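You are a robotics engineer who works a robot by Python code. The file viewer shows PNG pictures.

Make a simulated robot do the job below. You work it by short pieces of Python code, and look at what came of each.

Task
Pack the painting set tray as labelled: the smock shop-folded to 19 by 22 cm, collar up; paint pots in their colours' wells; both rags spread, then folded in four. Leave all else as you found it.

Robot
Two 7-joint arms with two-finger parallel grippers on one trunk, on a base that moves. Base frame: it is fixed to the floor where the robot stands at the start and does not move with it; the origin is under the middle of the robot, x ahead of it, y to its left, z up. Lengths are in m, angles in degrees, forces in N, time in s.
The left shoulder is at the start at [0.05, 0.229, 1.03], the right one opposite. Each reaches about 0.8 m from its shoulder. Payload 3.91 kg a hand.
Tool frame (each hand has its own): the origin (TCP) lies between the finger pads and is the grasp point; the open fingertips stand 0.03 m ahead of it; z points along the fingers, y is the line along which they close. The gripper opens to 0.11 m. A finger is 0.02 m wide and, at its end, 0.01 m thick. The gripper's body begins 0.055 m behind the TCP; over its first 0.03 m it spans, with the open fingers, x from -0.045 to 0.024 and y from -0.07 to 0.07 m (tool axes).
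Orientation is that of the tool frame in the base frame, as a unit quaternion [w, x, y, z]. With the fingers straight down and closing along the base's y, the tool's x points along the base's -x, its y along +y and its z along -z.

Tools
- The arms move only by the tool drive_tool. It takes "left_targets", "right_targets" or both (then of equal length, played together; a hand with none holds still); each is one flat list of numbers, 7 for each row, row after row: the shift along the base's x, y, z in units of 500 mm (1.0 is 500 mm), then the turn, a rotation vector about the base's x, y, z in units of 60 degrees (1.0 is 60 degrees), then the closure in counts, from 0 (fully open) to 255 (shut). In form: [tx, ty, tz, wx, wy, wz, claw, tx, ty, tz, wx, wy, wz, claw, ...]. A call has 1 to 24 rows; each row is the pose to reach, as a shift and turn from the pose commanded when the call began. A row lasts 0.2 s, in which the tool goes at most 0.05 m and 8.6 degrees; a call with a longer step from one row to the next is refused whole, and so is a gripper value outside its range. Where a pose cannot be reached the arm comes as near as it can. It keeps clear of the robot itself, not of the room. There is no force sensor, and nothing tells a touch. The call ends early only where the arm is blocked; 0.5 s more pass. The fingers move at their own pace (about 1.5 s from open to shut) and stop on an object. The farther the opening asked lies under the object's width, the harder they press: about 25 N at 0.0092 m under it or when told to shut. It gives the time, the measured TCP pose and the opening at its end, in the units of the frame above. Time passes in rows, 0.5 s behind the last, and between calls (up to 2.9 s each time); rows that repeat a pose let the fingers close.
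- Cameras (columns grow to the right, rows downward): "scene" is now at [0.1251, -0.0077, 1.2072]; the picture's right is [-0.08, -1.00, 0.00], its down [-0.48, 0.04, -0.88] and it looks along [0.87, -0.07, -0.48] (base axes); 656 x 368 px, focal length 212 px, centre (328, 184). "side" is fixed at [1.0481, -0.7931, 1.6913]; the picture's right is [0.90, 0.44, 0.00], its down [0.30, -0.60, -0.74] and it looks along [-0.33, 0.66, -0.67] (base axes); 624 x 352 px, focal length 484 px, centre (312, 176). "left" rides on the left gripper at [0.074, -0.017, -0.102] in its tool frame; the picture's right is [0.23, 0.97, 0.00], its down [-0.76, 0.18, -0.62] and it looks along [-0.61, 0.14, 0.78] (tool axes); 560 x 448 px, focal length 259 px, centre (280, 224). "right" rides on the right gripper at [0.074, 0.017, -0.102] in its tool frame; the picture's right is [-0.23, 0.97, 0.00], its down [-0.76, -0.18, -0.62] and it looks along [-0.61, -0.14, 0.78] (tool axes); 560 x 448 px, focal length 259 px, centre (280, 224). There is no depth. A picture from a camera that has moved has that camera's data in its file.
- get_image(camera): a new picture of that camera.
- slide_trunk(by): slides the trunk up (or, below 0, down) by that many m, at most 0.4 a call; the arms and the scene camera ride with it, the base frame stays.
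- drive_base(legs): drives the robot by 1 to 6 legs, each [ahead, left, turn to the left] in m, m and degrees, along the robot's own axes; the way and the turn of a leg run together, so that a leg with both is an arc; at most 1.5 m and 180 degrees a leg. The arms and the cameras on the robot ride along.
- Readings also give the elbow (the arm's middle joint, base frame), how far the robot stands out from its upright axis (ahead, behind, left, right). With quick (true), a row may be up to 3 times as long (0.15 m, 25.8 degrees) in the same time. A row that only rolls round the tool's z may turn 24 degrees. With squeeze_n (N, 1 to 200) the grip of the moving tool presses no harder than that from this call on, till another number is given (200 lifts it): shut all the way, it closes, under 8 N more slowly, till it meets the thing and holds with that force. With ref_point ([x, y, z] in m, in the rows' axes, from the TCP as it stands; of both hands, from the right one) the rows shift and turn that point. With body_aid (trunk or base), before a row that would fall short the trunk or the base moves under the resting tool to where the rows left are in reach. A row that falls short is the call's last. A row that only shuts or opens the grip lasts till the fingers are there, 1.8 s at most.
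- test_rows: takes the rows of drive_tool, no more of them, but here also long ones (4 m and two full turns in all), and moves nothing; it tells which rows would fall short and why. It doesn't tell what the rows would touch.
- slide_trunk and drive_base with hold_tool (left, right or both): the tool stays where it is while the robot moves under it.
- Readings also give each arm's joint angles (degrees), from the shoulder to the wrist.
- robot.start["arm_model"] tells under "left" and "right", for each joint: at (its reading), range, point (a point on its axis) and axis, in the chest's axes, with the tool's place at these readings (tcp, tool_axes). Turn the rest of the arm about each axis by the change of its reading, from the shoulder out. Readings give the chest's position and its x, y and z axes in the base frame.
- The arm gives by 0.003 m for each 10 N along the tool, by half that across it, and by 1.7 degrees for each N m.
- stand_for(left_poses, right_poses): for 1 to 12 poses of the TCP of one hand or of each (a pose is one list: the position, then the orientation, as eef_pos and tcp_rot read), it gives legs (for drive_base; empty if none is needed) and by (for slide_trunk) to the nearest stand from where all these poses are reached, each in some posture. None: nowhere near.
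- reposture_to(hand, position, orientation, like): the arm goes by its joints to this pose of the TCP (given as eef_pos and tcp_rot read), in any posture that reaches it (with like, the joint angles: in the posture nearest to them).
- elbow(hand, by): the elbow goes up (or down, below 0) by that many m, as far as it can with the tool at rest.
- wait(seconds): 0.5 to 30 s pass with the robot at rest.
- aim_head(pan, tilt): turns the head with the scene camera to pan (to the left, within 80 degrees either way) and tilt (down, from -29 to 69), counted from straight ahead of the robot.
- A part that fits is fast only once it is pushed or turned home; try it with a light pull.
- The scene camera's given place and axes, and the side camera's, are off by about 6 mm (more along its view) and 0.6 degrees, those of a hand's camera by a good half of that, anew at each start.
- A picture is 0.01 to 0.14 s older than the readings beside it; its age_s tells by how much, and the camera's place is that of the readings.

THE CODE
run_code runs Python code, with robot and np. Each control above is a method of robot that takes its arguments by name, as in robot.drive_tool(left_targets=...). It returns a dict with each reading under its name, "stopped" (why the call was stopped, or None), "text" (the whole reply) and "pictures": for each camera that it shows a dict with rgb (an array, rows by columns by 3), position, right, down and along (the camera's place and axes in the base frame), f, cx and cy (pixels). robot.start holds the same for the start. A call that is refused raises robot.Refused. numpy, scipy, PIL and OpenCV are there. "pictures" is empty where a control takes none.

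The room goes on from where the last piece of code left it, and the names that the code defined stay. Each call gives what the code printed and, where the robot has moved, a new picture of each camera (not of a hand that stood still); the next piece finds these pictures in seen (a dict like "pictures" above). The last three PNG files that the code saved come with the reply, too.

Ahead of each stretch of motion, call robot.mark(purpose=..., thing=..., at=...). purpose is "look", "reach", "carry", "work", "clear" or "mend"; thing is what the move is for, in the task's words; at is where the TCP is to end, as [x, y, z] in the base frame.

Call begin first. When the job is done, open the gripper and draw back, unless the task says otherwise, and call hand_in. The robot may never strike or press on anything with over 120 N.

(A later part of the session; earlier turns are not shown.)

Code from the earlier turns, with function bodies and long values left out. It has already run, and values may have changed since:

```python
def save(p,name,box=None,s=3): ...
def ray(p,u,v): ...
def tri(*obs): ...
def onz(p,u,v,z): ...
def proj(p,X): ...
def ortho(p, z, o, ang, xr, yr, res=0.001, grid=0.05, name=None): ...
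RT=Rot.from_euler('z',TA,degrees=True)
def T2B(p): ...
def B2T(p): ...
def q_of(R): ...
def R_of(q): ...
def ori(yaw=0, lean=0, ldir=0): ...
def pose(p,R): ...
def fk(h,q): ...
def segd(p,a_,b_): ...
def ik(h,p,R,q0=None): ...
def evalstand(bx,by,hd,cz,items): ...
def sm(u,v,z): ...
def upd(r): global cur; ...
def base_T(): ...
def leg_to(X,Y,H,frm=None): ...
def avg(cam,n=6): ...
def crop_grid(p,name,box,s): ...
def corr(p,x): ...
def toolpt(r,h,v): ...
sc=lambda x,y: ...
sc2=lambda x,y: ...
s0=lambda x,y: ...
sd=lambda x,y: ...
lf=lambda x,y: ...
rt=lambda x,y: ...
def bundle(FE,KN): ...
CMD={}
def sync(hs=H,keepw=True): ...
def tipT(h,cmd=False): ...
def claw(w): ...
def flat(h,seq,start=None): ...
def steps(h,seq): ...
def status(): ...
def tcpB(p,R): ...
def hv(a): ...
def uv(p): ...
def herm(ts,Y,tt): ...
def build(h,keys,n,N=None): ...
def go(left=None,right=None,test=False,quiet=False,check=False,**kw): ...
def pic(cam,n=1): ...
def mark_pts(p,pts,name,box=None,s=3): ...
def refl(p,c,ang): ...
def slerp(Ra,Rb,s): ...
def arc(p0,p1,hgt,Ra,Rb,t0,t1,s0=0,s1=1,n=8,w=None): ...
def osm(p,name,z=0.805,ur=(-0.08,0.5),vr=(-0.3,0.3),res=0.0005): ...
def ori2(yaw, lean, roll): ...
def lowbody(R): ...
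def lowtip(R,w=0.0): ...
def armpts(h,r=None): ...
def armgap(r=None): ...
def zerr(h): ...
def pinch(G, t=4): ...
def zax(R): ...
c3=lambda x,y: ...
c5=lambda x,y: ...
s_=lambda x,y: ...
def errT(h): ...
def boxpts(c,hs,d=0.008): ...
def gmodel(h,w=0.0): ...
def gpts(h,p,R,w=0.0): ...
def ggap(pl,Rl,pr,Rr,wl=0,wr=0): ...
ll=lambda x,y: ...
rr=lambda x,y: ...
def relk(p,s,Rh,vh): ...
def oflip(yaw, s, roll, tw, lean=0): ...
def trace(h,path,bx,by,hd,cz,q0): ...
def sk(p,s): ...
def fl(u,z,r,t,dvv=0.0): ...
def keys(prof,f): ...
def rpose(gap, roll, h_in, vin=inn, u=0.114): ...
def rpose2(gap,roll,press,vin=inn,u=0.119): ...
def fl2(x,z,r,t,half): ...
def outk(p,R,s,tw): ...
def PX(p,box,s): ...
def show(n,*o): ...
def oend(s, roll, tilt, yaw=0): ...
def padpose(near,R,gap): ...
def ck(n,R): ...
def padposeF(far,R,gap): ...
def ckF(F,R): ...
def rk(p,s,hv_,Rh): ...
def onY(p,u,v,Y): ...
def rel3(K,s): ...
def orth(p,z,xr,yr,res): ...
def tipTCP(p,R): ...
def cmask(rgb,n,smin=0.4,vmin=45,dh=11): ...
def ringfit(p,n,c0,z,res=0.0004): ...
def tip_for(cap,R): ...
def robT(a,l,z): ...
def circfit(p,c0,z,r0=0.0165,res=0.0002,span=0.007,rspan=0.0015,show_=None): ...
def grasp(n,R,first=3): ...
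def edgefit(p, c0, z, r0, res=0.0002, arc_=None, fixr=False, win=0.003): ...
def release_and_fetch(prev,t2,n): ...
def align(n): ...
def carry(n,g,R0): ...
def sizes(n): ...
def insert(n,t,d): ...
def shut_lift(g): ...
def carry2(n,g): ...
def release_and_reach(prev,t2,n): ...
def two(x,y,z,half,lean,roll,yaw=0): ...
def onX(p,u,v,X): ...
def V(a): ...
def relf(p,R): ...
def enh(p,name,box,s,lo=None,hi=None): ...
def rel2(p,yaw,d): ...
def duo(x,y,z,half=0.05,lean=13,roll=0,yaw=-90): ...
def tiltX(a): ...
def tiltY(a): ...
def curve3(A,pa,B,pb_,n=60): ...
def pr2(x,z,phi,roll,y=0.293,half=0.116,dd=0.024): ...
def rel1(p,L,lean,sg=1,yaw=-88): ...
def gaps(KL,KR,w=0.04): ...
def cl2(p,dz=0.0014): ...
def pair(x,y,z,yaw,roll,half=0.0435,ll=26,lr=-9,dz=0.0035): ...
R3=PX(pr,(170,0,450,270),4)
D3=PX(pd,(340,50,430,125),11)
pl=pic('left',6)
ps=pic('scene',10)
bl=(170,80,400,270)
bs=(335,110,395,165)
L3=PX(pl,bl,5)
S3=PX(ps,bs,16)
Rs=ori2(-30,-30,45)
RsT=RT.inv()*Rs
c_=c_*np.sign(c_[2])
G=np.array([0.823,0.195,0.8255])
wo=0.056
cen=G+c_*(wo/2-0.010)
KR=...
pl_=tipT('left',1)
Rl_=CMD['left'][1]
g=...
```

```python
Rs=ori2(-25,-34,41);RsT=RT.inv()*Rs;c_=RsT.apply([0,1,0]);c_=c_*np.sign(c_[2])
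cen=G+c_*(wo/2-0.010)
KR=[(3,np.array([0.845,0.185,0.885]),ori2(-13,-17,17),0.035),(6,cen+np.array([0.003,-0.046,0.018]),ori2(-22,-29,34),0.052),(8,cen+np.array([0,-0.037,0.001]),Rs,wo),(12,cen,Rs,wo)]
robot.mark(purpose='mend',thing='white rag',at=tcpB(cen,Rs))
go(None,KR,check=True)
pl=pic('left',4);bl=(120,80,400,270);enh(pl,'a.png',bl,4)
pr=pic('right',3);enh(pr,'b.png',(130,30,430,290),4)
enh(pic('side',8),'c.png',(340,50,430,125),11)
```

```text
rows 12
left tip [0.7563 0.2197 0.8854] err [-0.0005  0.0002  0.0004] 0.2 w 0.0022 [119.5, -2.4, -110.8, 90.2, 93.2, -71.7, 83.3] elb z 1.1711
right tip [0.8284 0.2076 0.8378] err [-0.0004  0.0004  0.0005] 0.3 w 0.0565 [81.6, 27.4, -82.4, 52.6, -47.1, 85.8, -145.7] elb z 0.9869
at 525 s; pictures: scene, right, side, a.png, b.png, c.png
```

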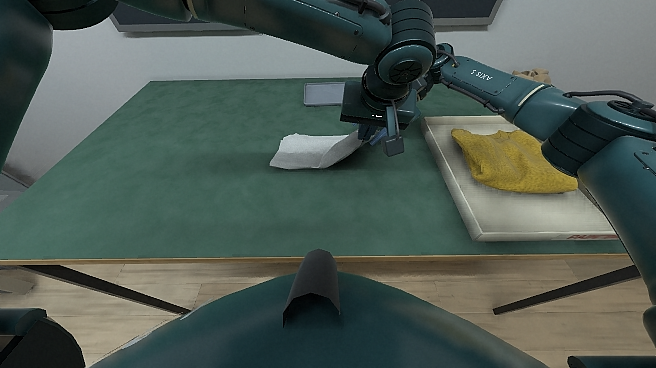

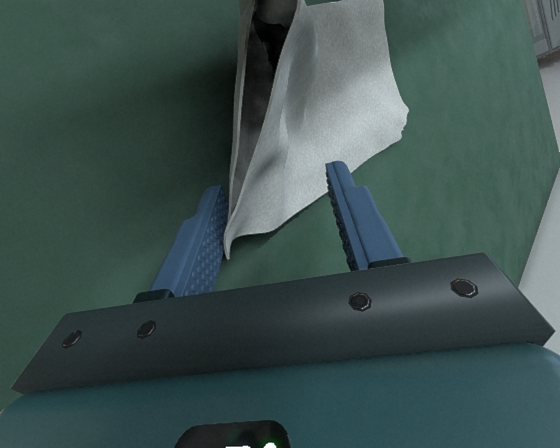

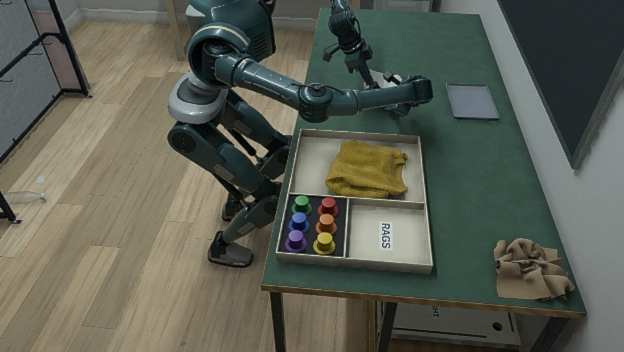

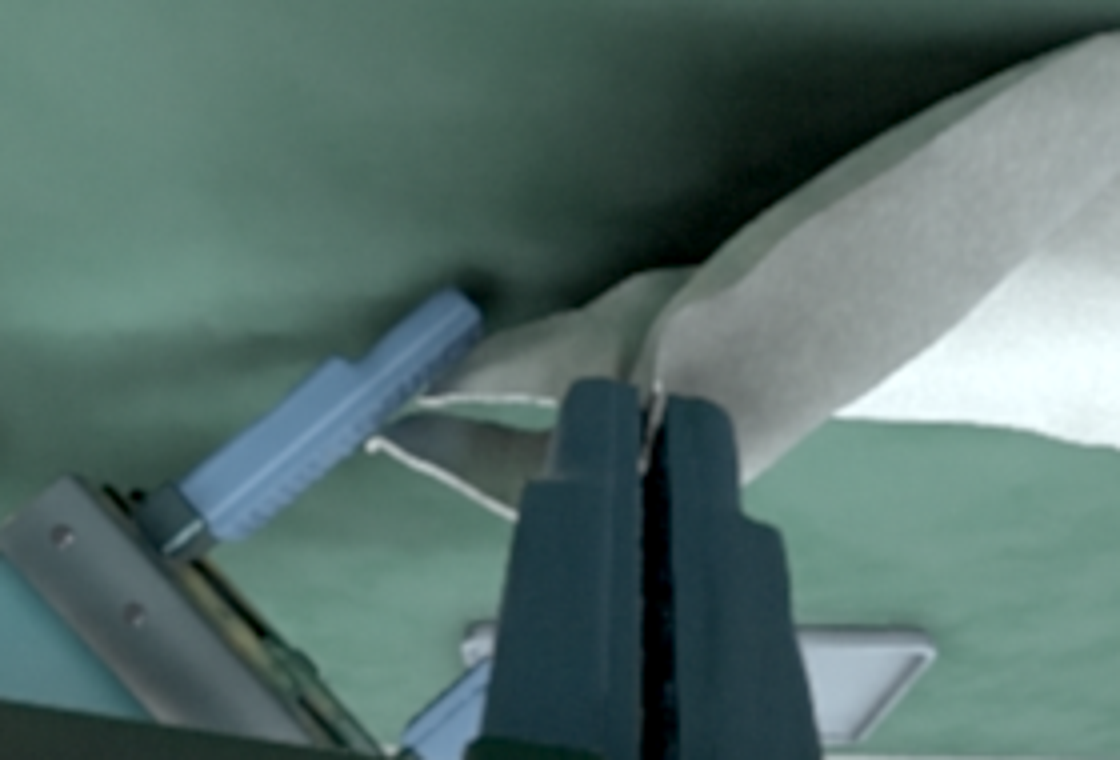

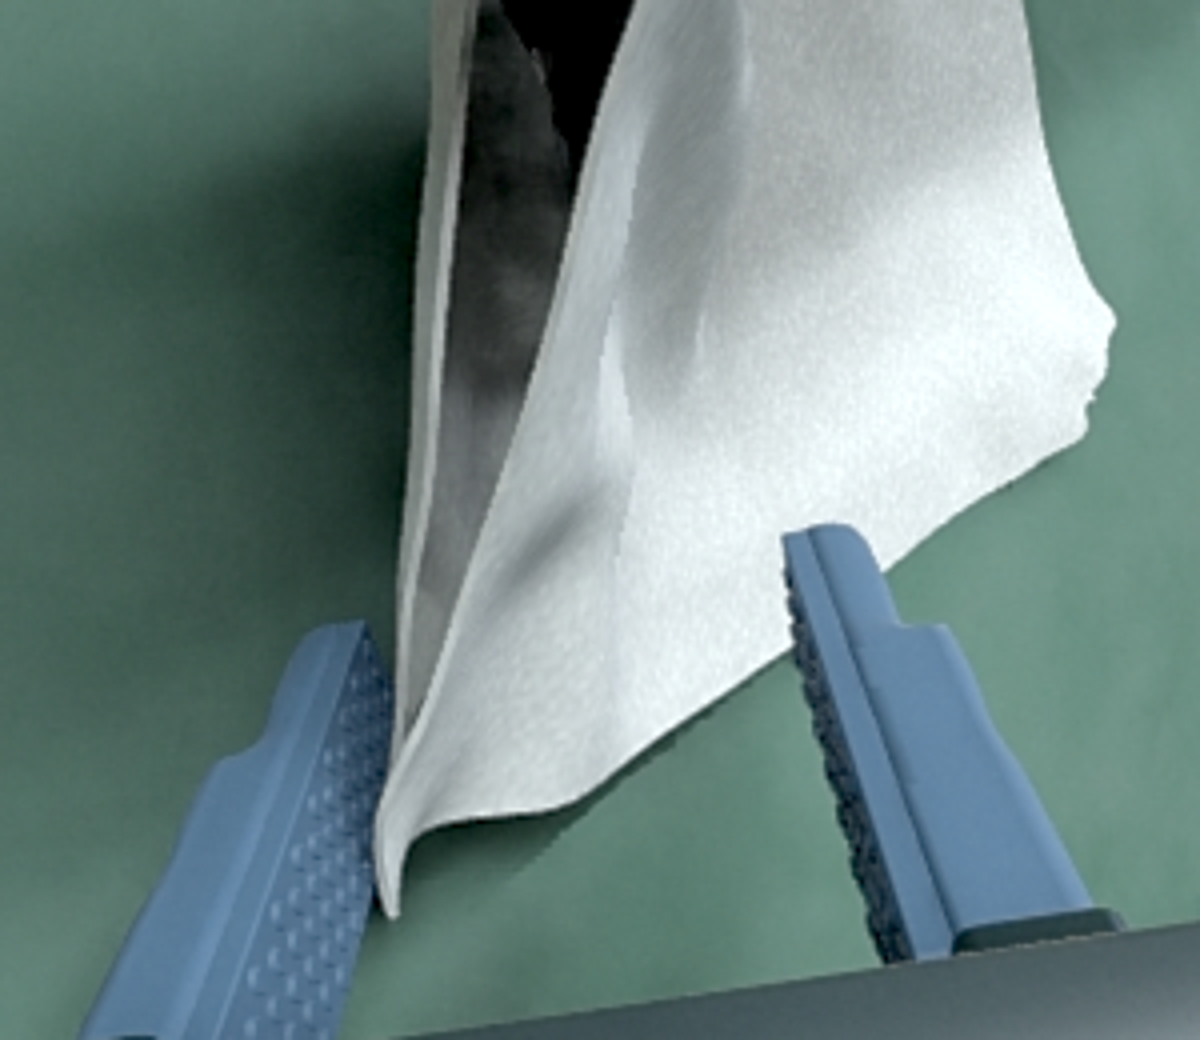

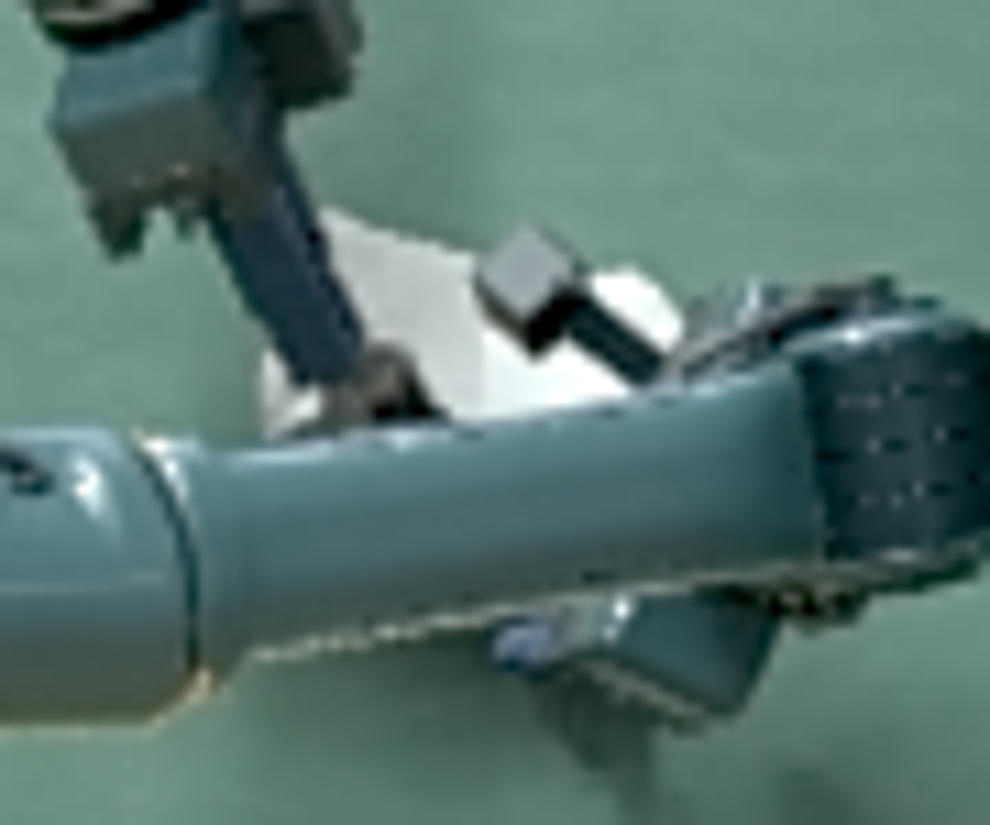

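```python
dG=np.array([-0.002,0.009,0.003]);G2=G+dG-c_*0.004
print(ggap(pl_,Rl_,cen+dG,Rs,0,wo),ggap(pl_,Rl_,G2,Rs,0,0))
robot.mark(purpose='mend',thing='white rag',at=tcpB(G2,Rs))
go(None,[(2,cen+dG*0.9,Rs,wo),(6,G2,Rs,0.0),(7,G2,Rs,0.0)])
pl=pic('left',4);enh(pl,'a.png',bl,4)
pr=pic('right',3);enh(pr,'b.png',(130,30,430,290),4)
```

```text
0.02463128716113231 0.024289944208531852
rows 7
left tip [0.7564 0.2197 0.8853] err [-0.0004  0.0002  0.0003] 0.2 w 0.0022 [119.5, -2.4, -110.8, 90.2, 93.1, -71.7, 83.3] elb z 1.1711
right tip [0.8193 0.2013 0.8258] err [-0.0005  0.     -0.    ] 0.3 w 0.0025 [80.1, 29.9, -82.3, 56.3, -47.5, 84.3, -145.7] elb z 0.98
at 526 s; pictures: scene, right, side, a.png, b.png
```

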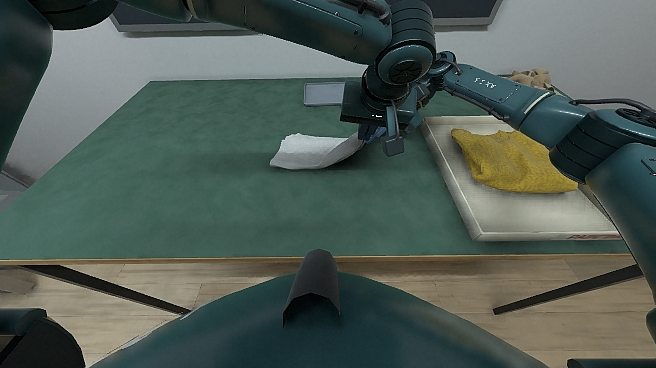

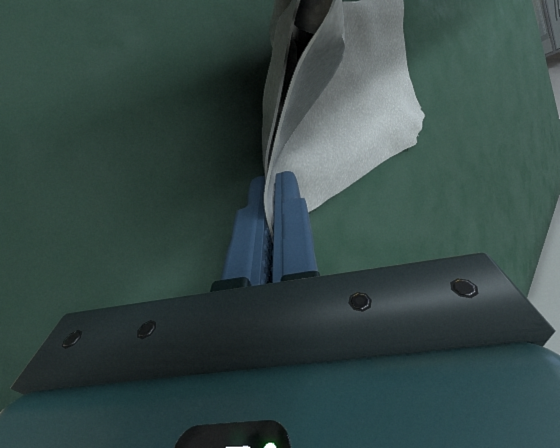

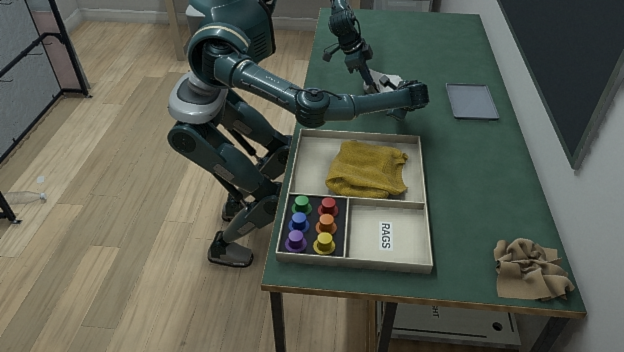

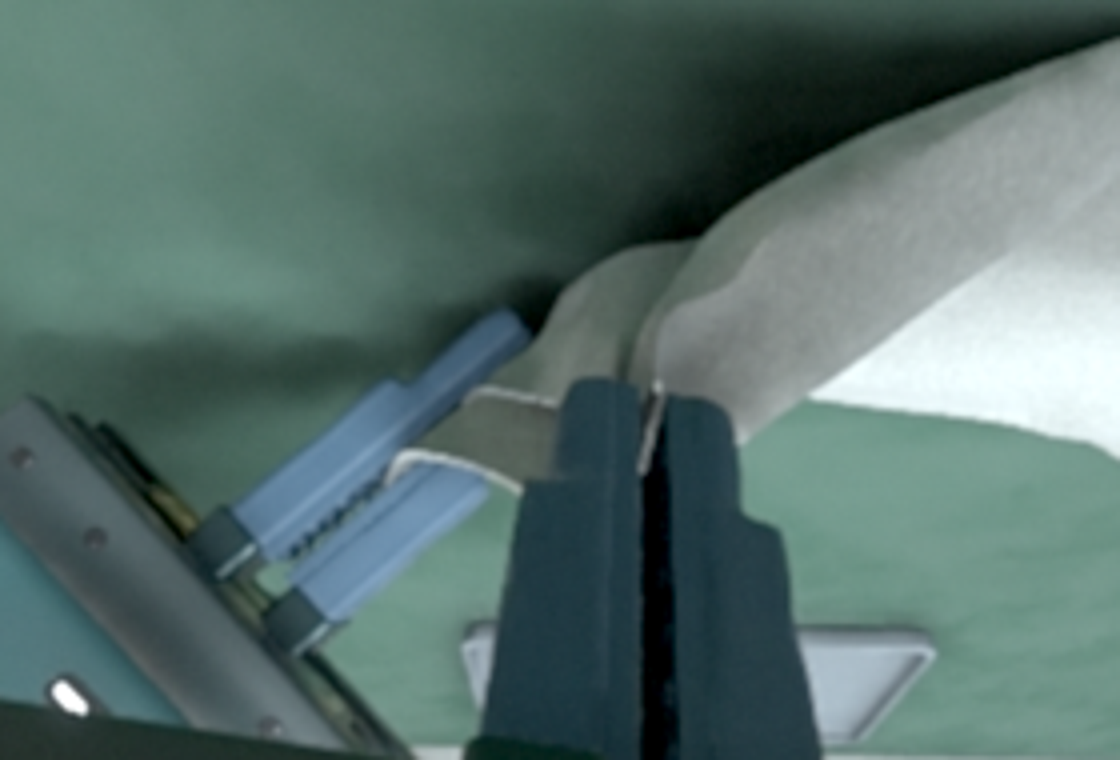

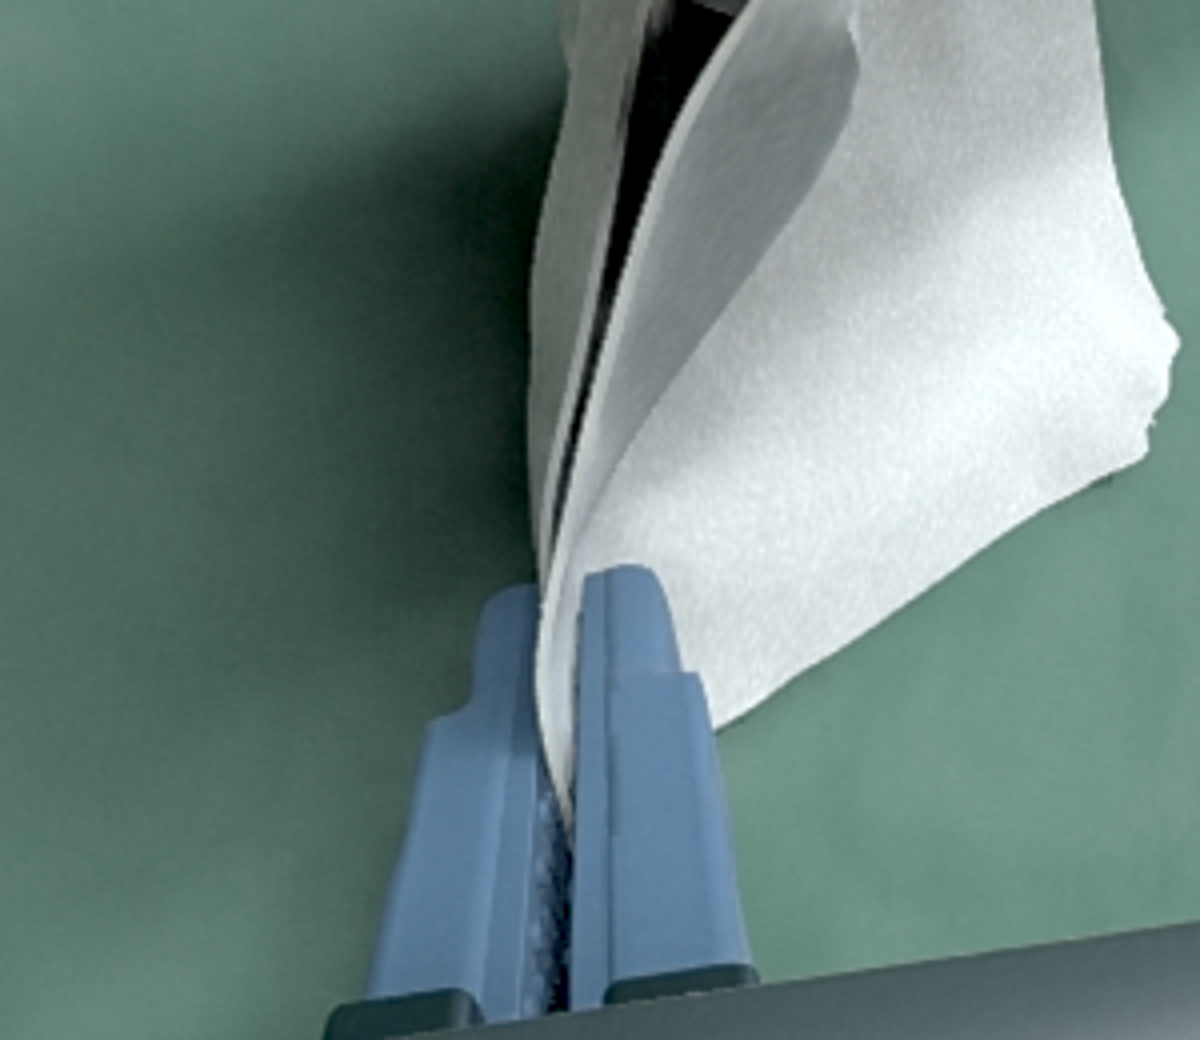

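```python
Rl=ori2(0,26,28);Rs=ori2(0,-16,50);c_=(RT.inv()*Rs).apply([0,1,0]);c_*=np.sign(c_[2])
gl=np.array([0.757,0.196,0.817]);gr=np.array([0.845,0.205,0.819])
gr2=gr+c_*0.006+np.array([0,-0.013,0])
KL=[(6,gl,Rl,0.0),(11,gl,Rl,0.0)];KR=[(6,gr,Rs,0.0),(8,gr+c_*0.006,Rs,0.014),(11,gr2,Rs,0.014)]
gaps(KL,KR,0.01)
print(gpts('left',gl,Rl,0)[:,2].min(),gpts('right',gr,Rs,0)[:,2].min())
robot.mark(purpose='mend',thing='white rag',at=tcpB(gr2,Rs))
go(KL,KR,test=True)
```

```text
[(0.085, 0.022), (0.082, 0.022), (0.081, 0.024), (0.083, 0.03), (0.086, 0.035), (0.088, 0.038), (0.089, 0.038), (0.089, 0.038), (0.089, 0.039), (0.088, 0.04), (0.088, 0.041)]
0.808821755632615 0.8097449690750368
rows 11 every row is in reach
at 526 s; pictures: scene, side
```

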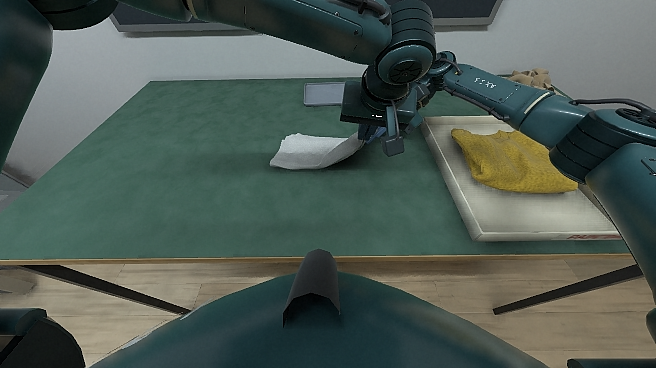

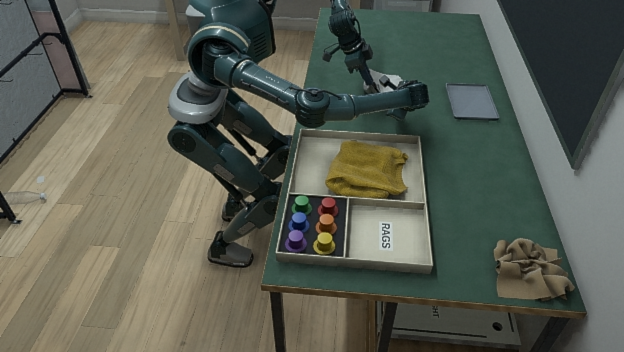

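```python
go([(6,gl,Rl,0.0),(8,gl,Rl,0.0)],[(6,gr,Rs,0.0),(8,gr+c_*0.006,Rs,0.014)])
pl=pic('left',4);bl=(120,80,420,290);enh(pl,'a.png',bl,4)
pr=pic('right',3);enh(pr,'b.png',(130,0,430,290),4)
```

```text
rows 8
left tip [0.7564 0.1963 0.8174] err [-0.0007  0.0003  0.0003] 0.4 w 0.0022 [104.2, -23.4, -113.7, 65.2, 85.4, -93.4, 79.3] elb z 1.085
right tip [0.8452 0.2084 0.8239] err [ 0.0002 -0.0005  0.0004] 0.1 w 0.014 [79.7, 22.3, -79.2, 42.6, -49.7, 89.2, -169.4] elb z 0.9761
at 529 s; pictures: scene, right, left, side, a.png, b.png
```

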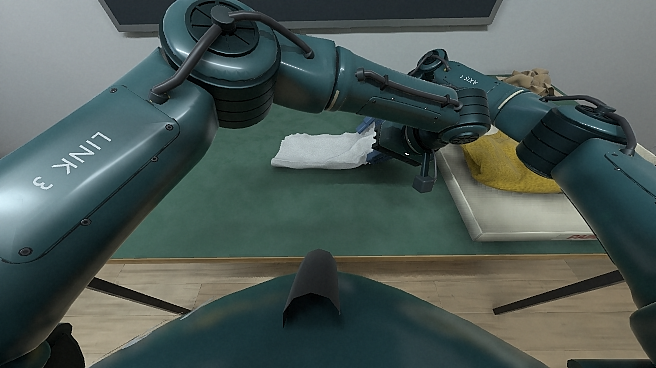

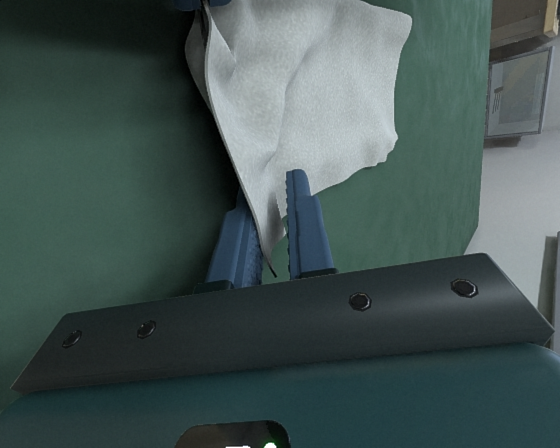

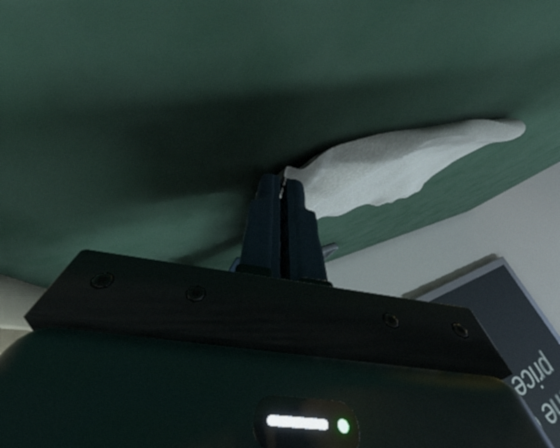

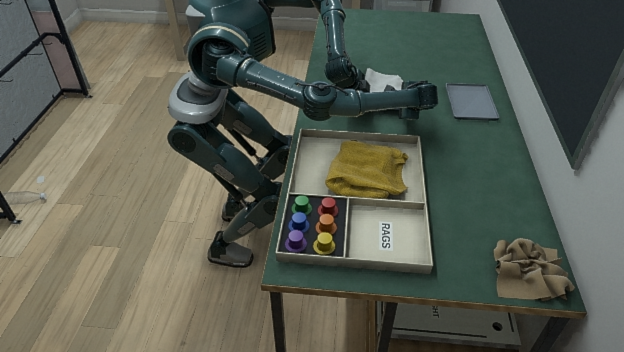

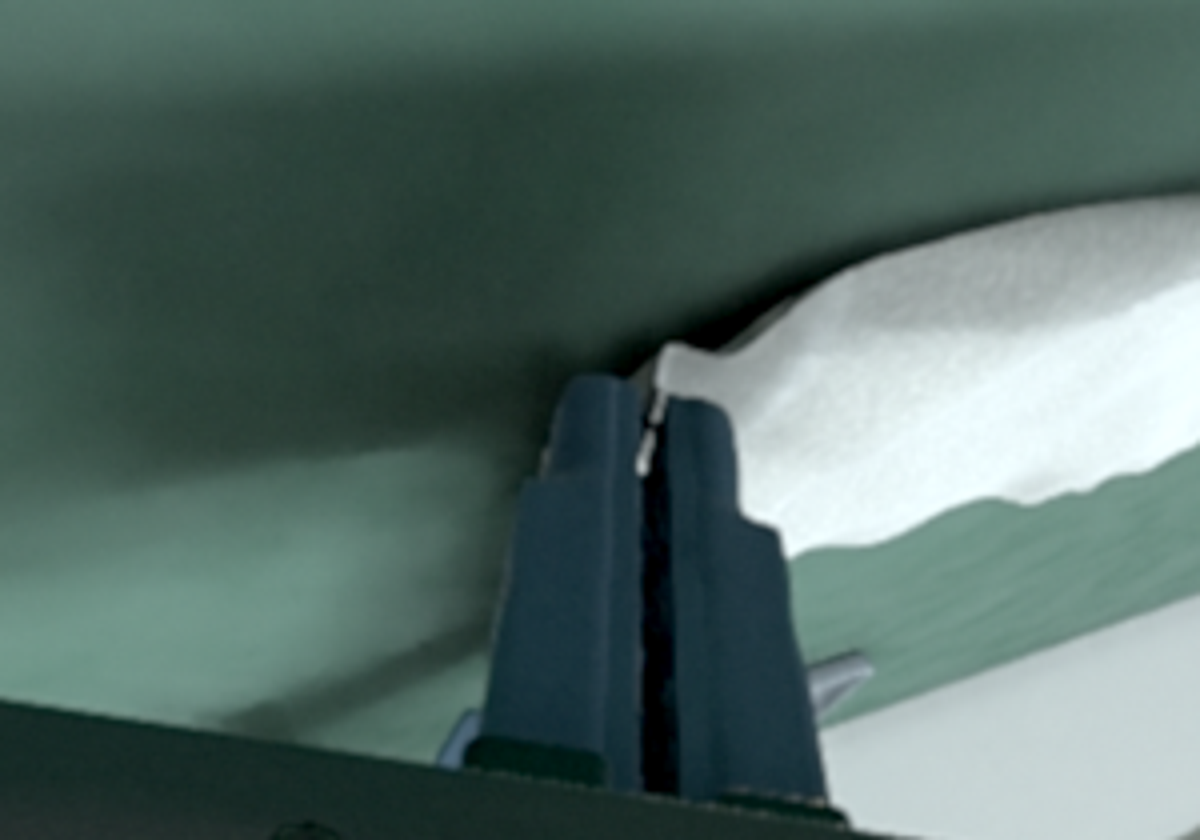

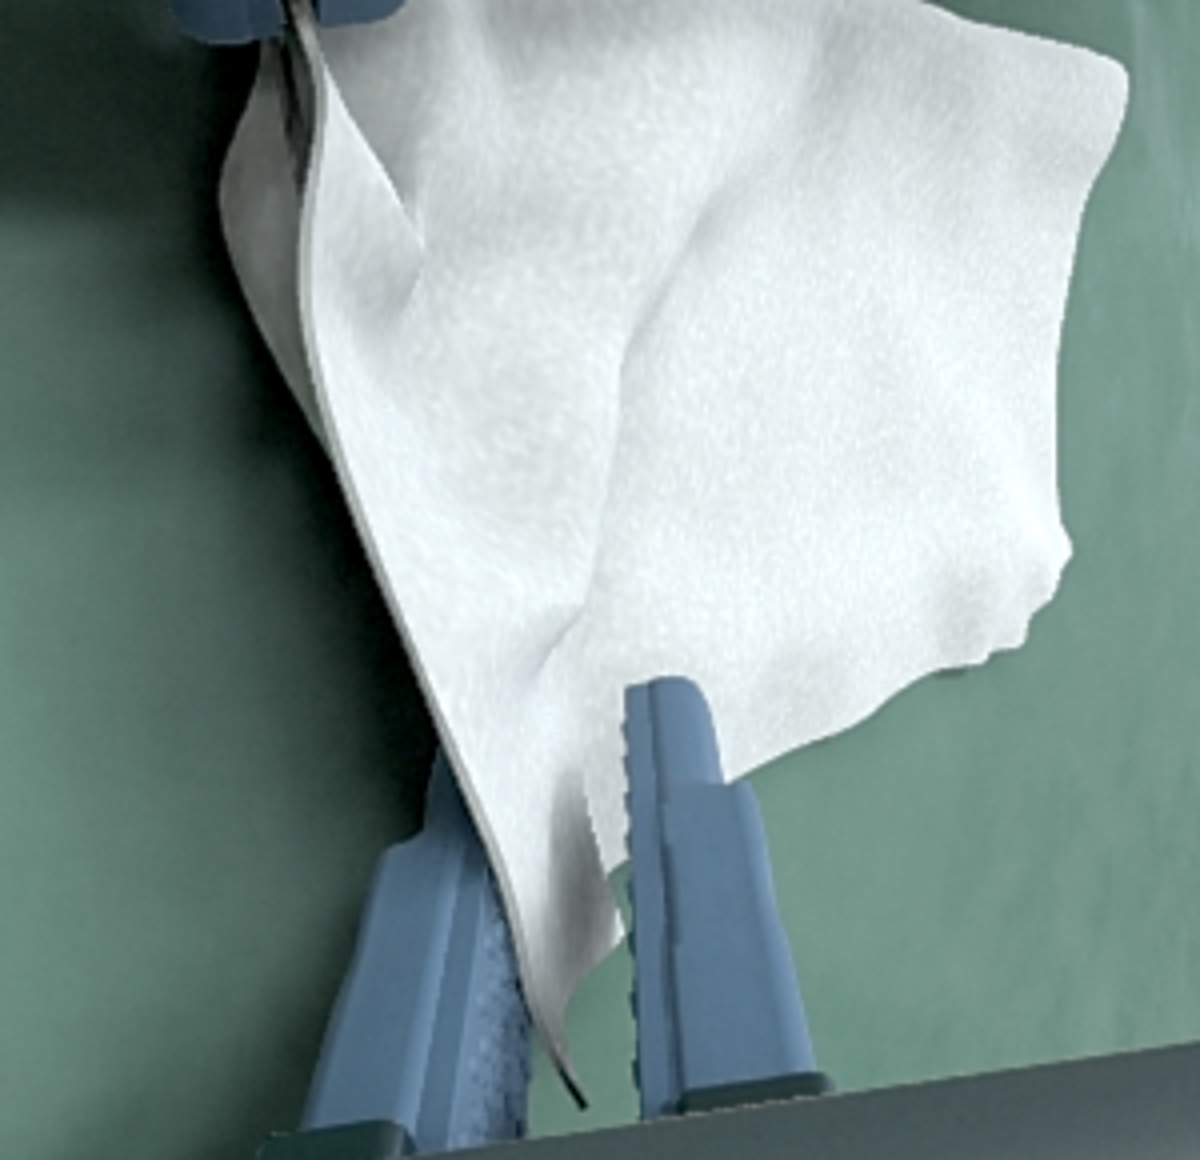

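```python
go(None,[(4,gr2,Rs,0.014)])
pr=pic('right',3);enh(pr,'b.png',(130,0,430,290),4)
enh(pic('scene',10),'a.png',(330,110,400,180),14)
enh(pic('side',10),'c.png',(350,55,440,130),11)
```

```text
rows 4
left tip [0.7565 0.1964 0.8175] err [-0.0006  0.0004  0.0004] 0.4 w 0.0022 [104.2, -23.3, -113.7, 65.2, 85.4, -93.4, 79.3] elb z 1.085
right tip [0.8448 0.1958 0.824 ] err [-0.0002 -0.0001  0.0004] 0.1 w 0.014 [79.6, 23.5, -79.0, 42.5, -49.7, 90.3, -170.2] elb z 0.977
at 530 s; pictures: scene, right, side, b.png, a.png, c.png
```

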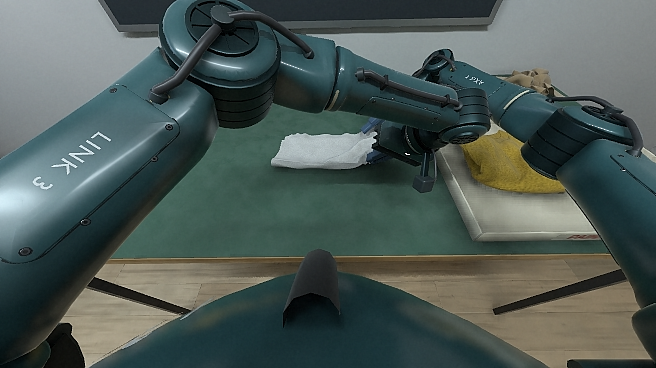

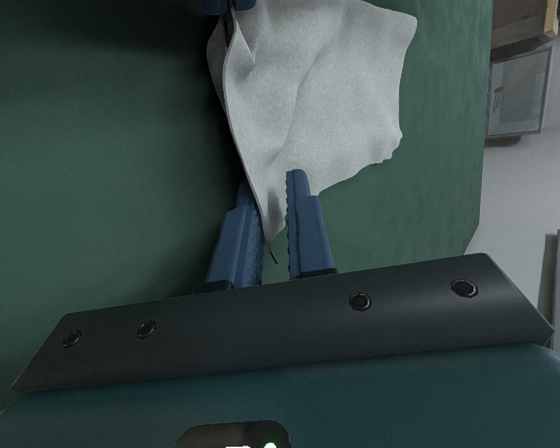

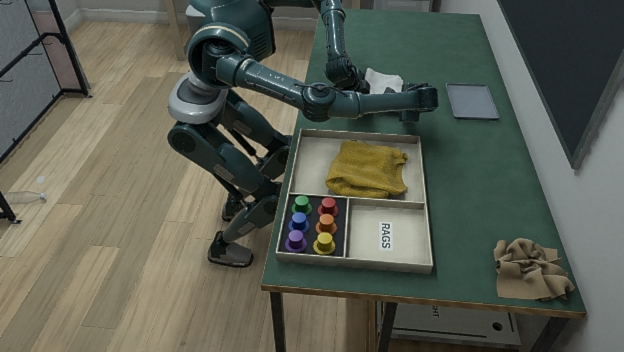

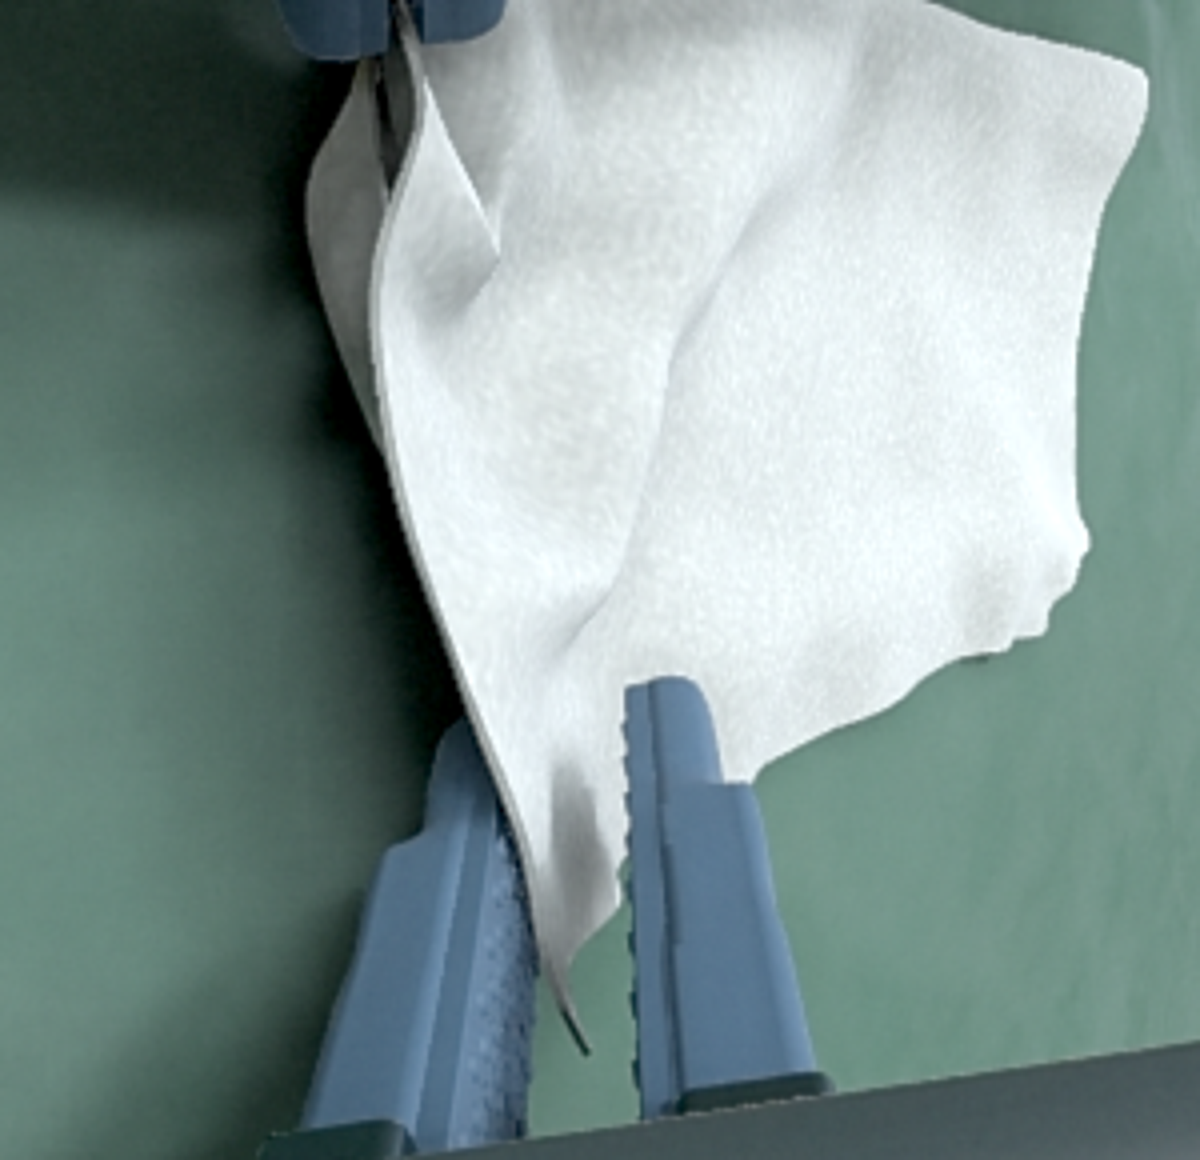

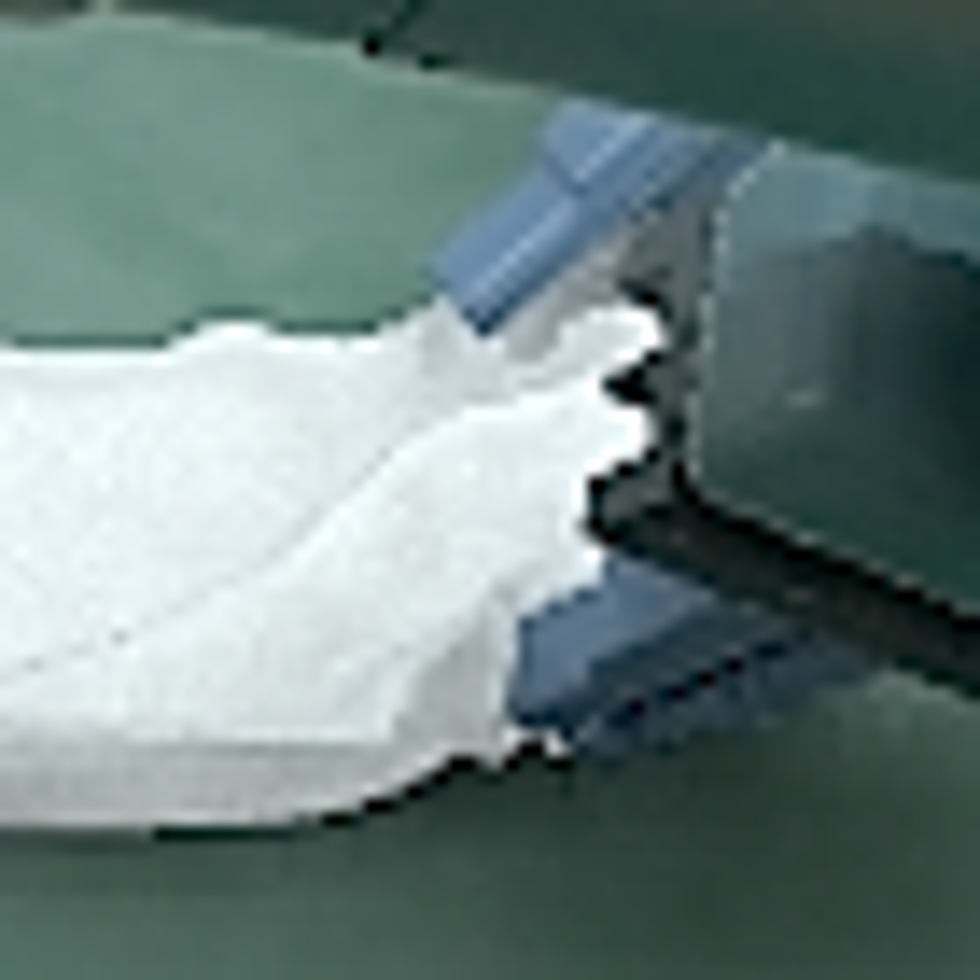

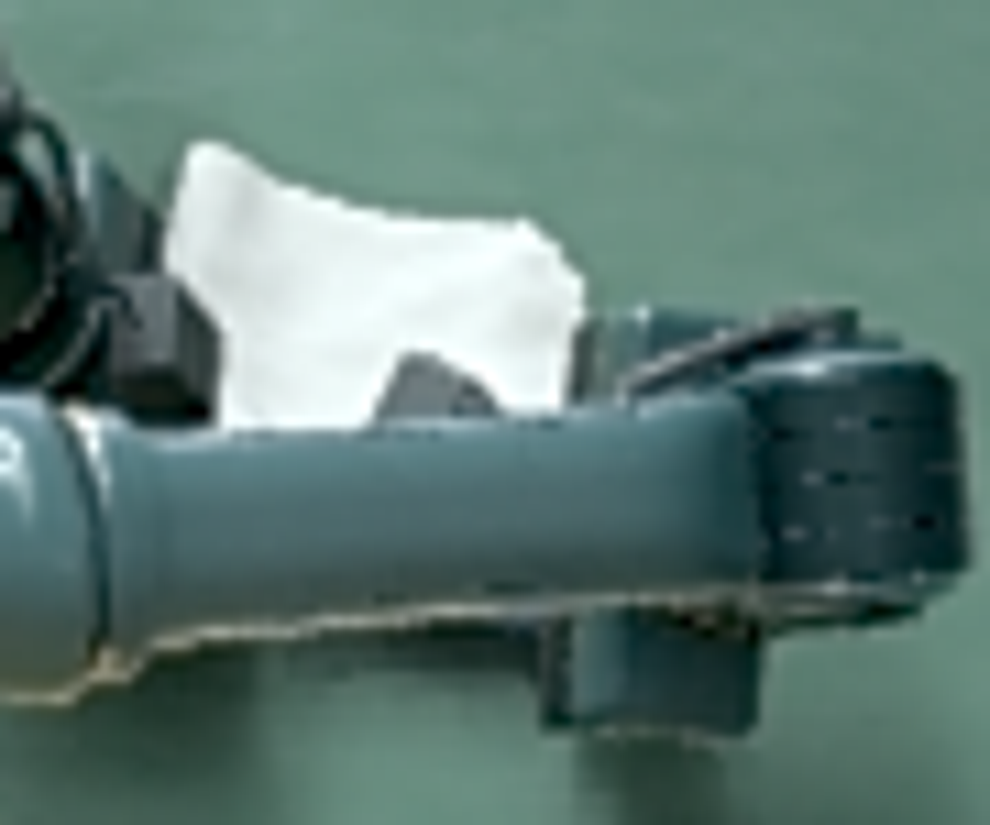

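```python
g3=gr2-c_*0.006
robot.mark(purpose='carry',thing='white rag',at=tcpB(np.array([0.843,0.21,0.885]),ori2(-6,-12,10)))
go(None,[(2,g3,Rs,0.0),(3,g3,Rs,0.0)],quiet=True)
l,r=pair(0.80,0.215,0.89,-8,8,half=0.0445,ll=26,lr=-12,dz=-0.006)
go([(7,l[0],l[1],0.0)],[(7,r[0],r[1],0.0)],check=True)
enh(pic('right',3),'b.png',(170,0,450,270),4)
enh(pic('side',12),'c.png',(345,55,425,115),13)
enh(pic('left',3),'a.png',(180,60,480,290),4)
```

```text
rows 7
left tip [0.7549 0.2215 0.89  ] err [-0.001   0.0002 -0.    ] 0.2 w 0.0022 [112.2, -0.4, -102.3, 90.0, 85.4, -81.4, 80.8] elb z 1.139
right tip [0.8441 0.2085 0.8841] err [-0.     -0.0003  0.0001] 0.1 w 0.0025 [100.1, 12.7, -96.7, 48.4, -65.7, 96.4, -136.2] elb z 1.077
at 532 s; pictures: scene, right, left, side, b.png, c.png, a.png
```

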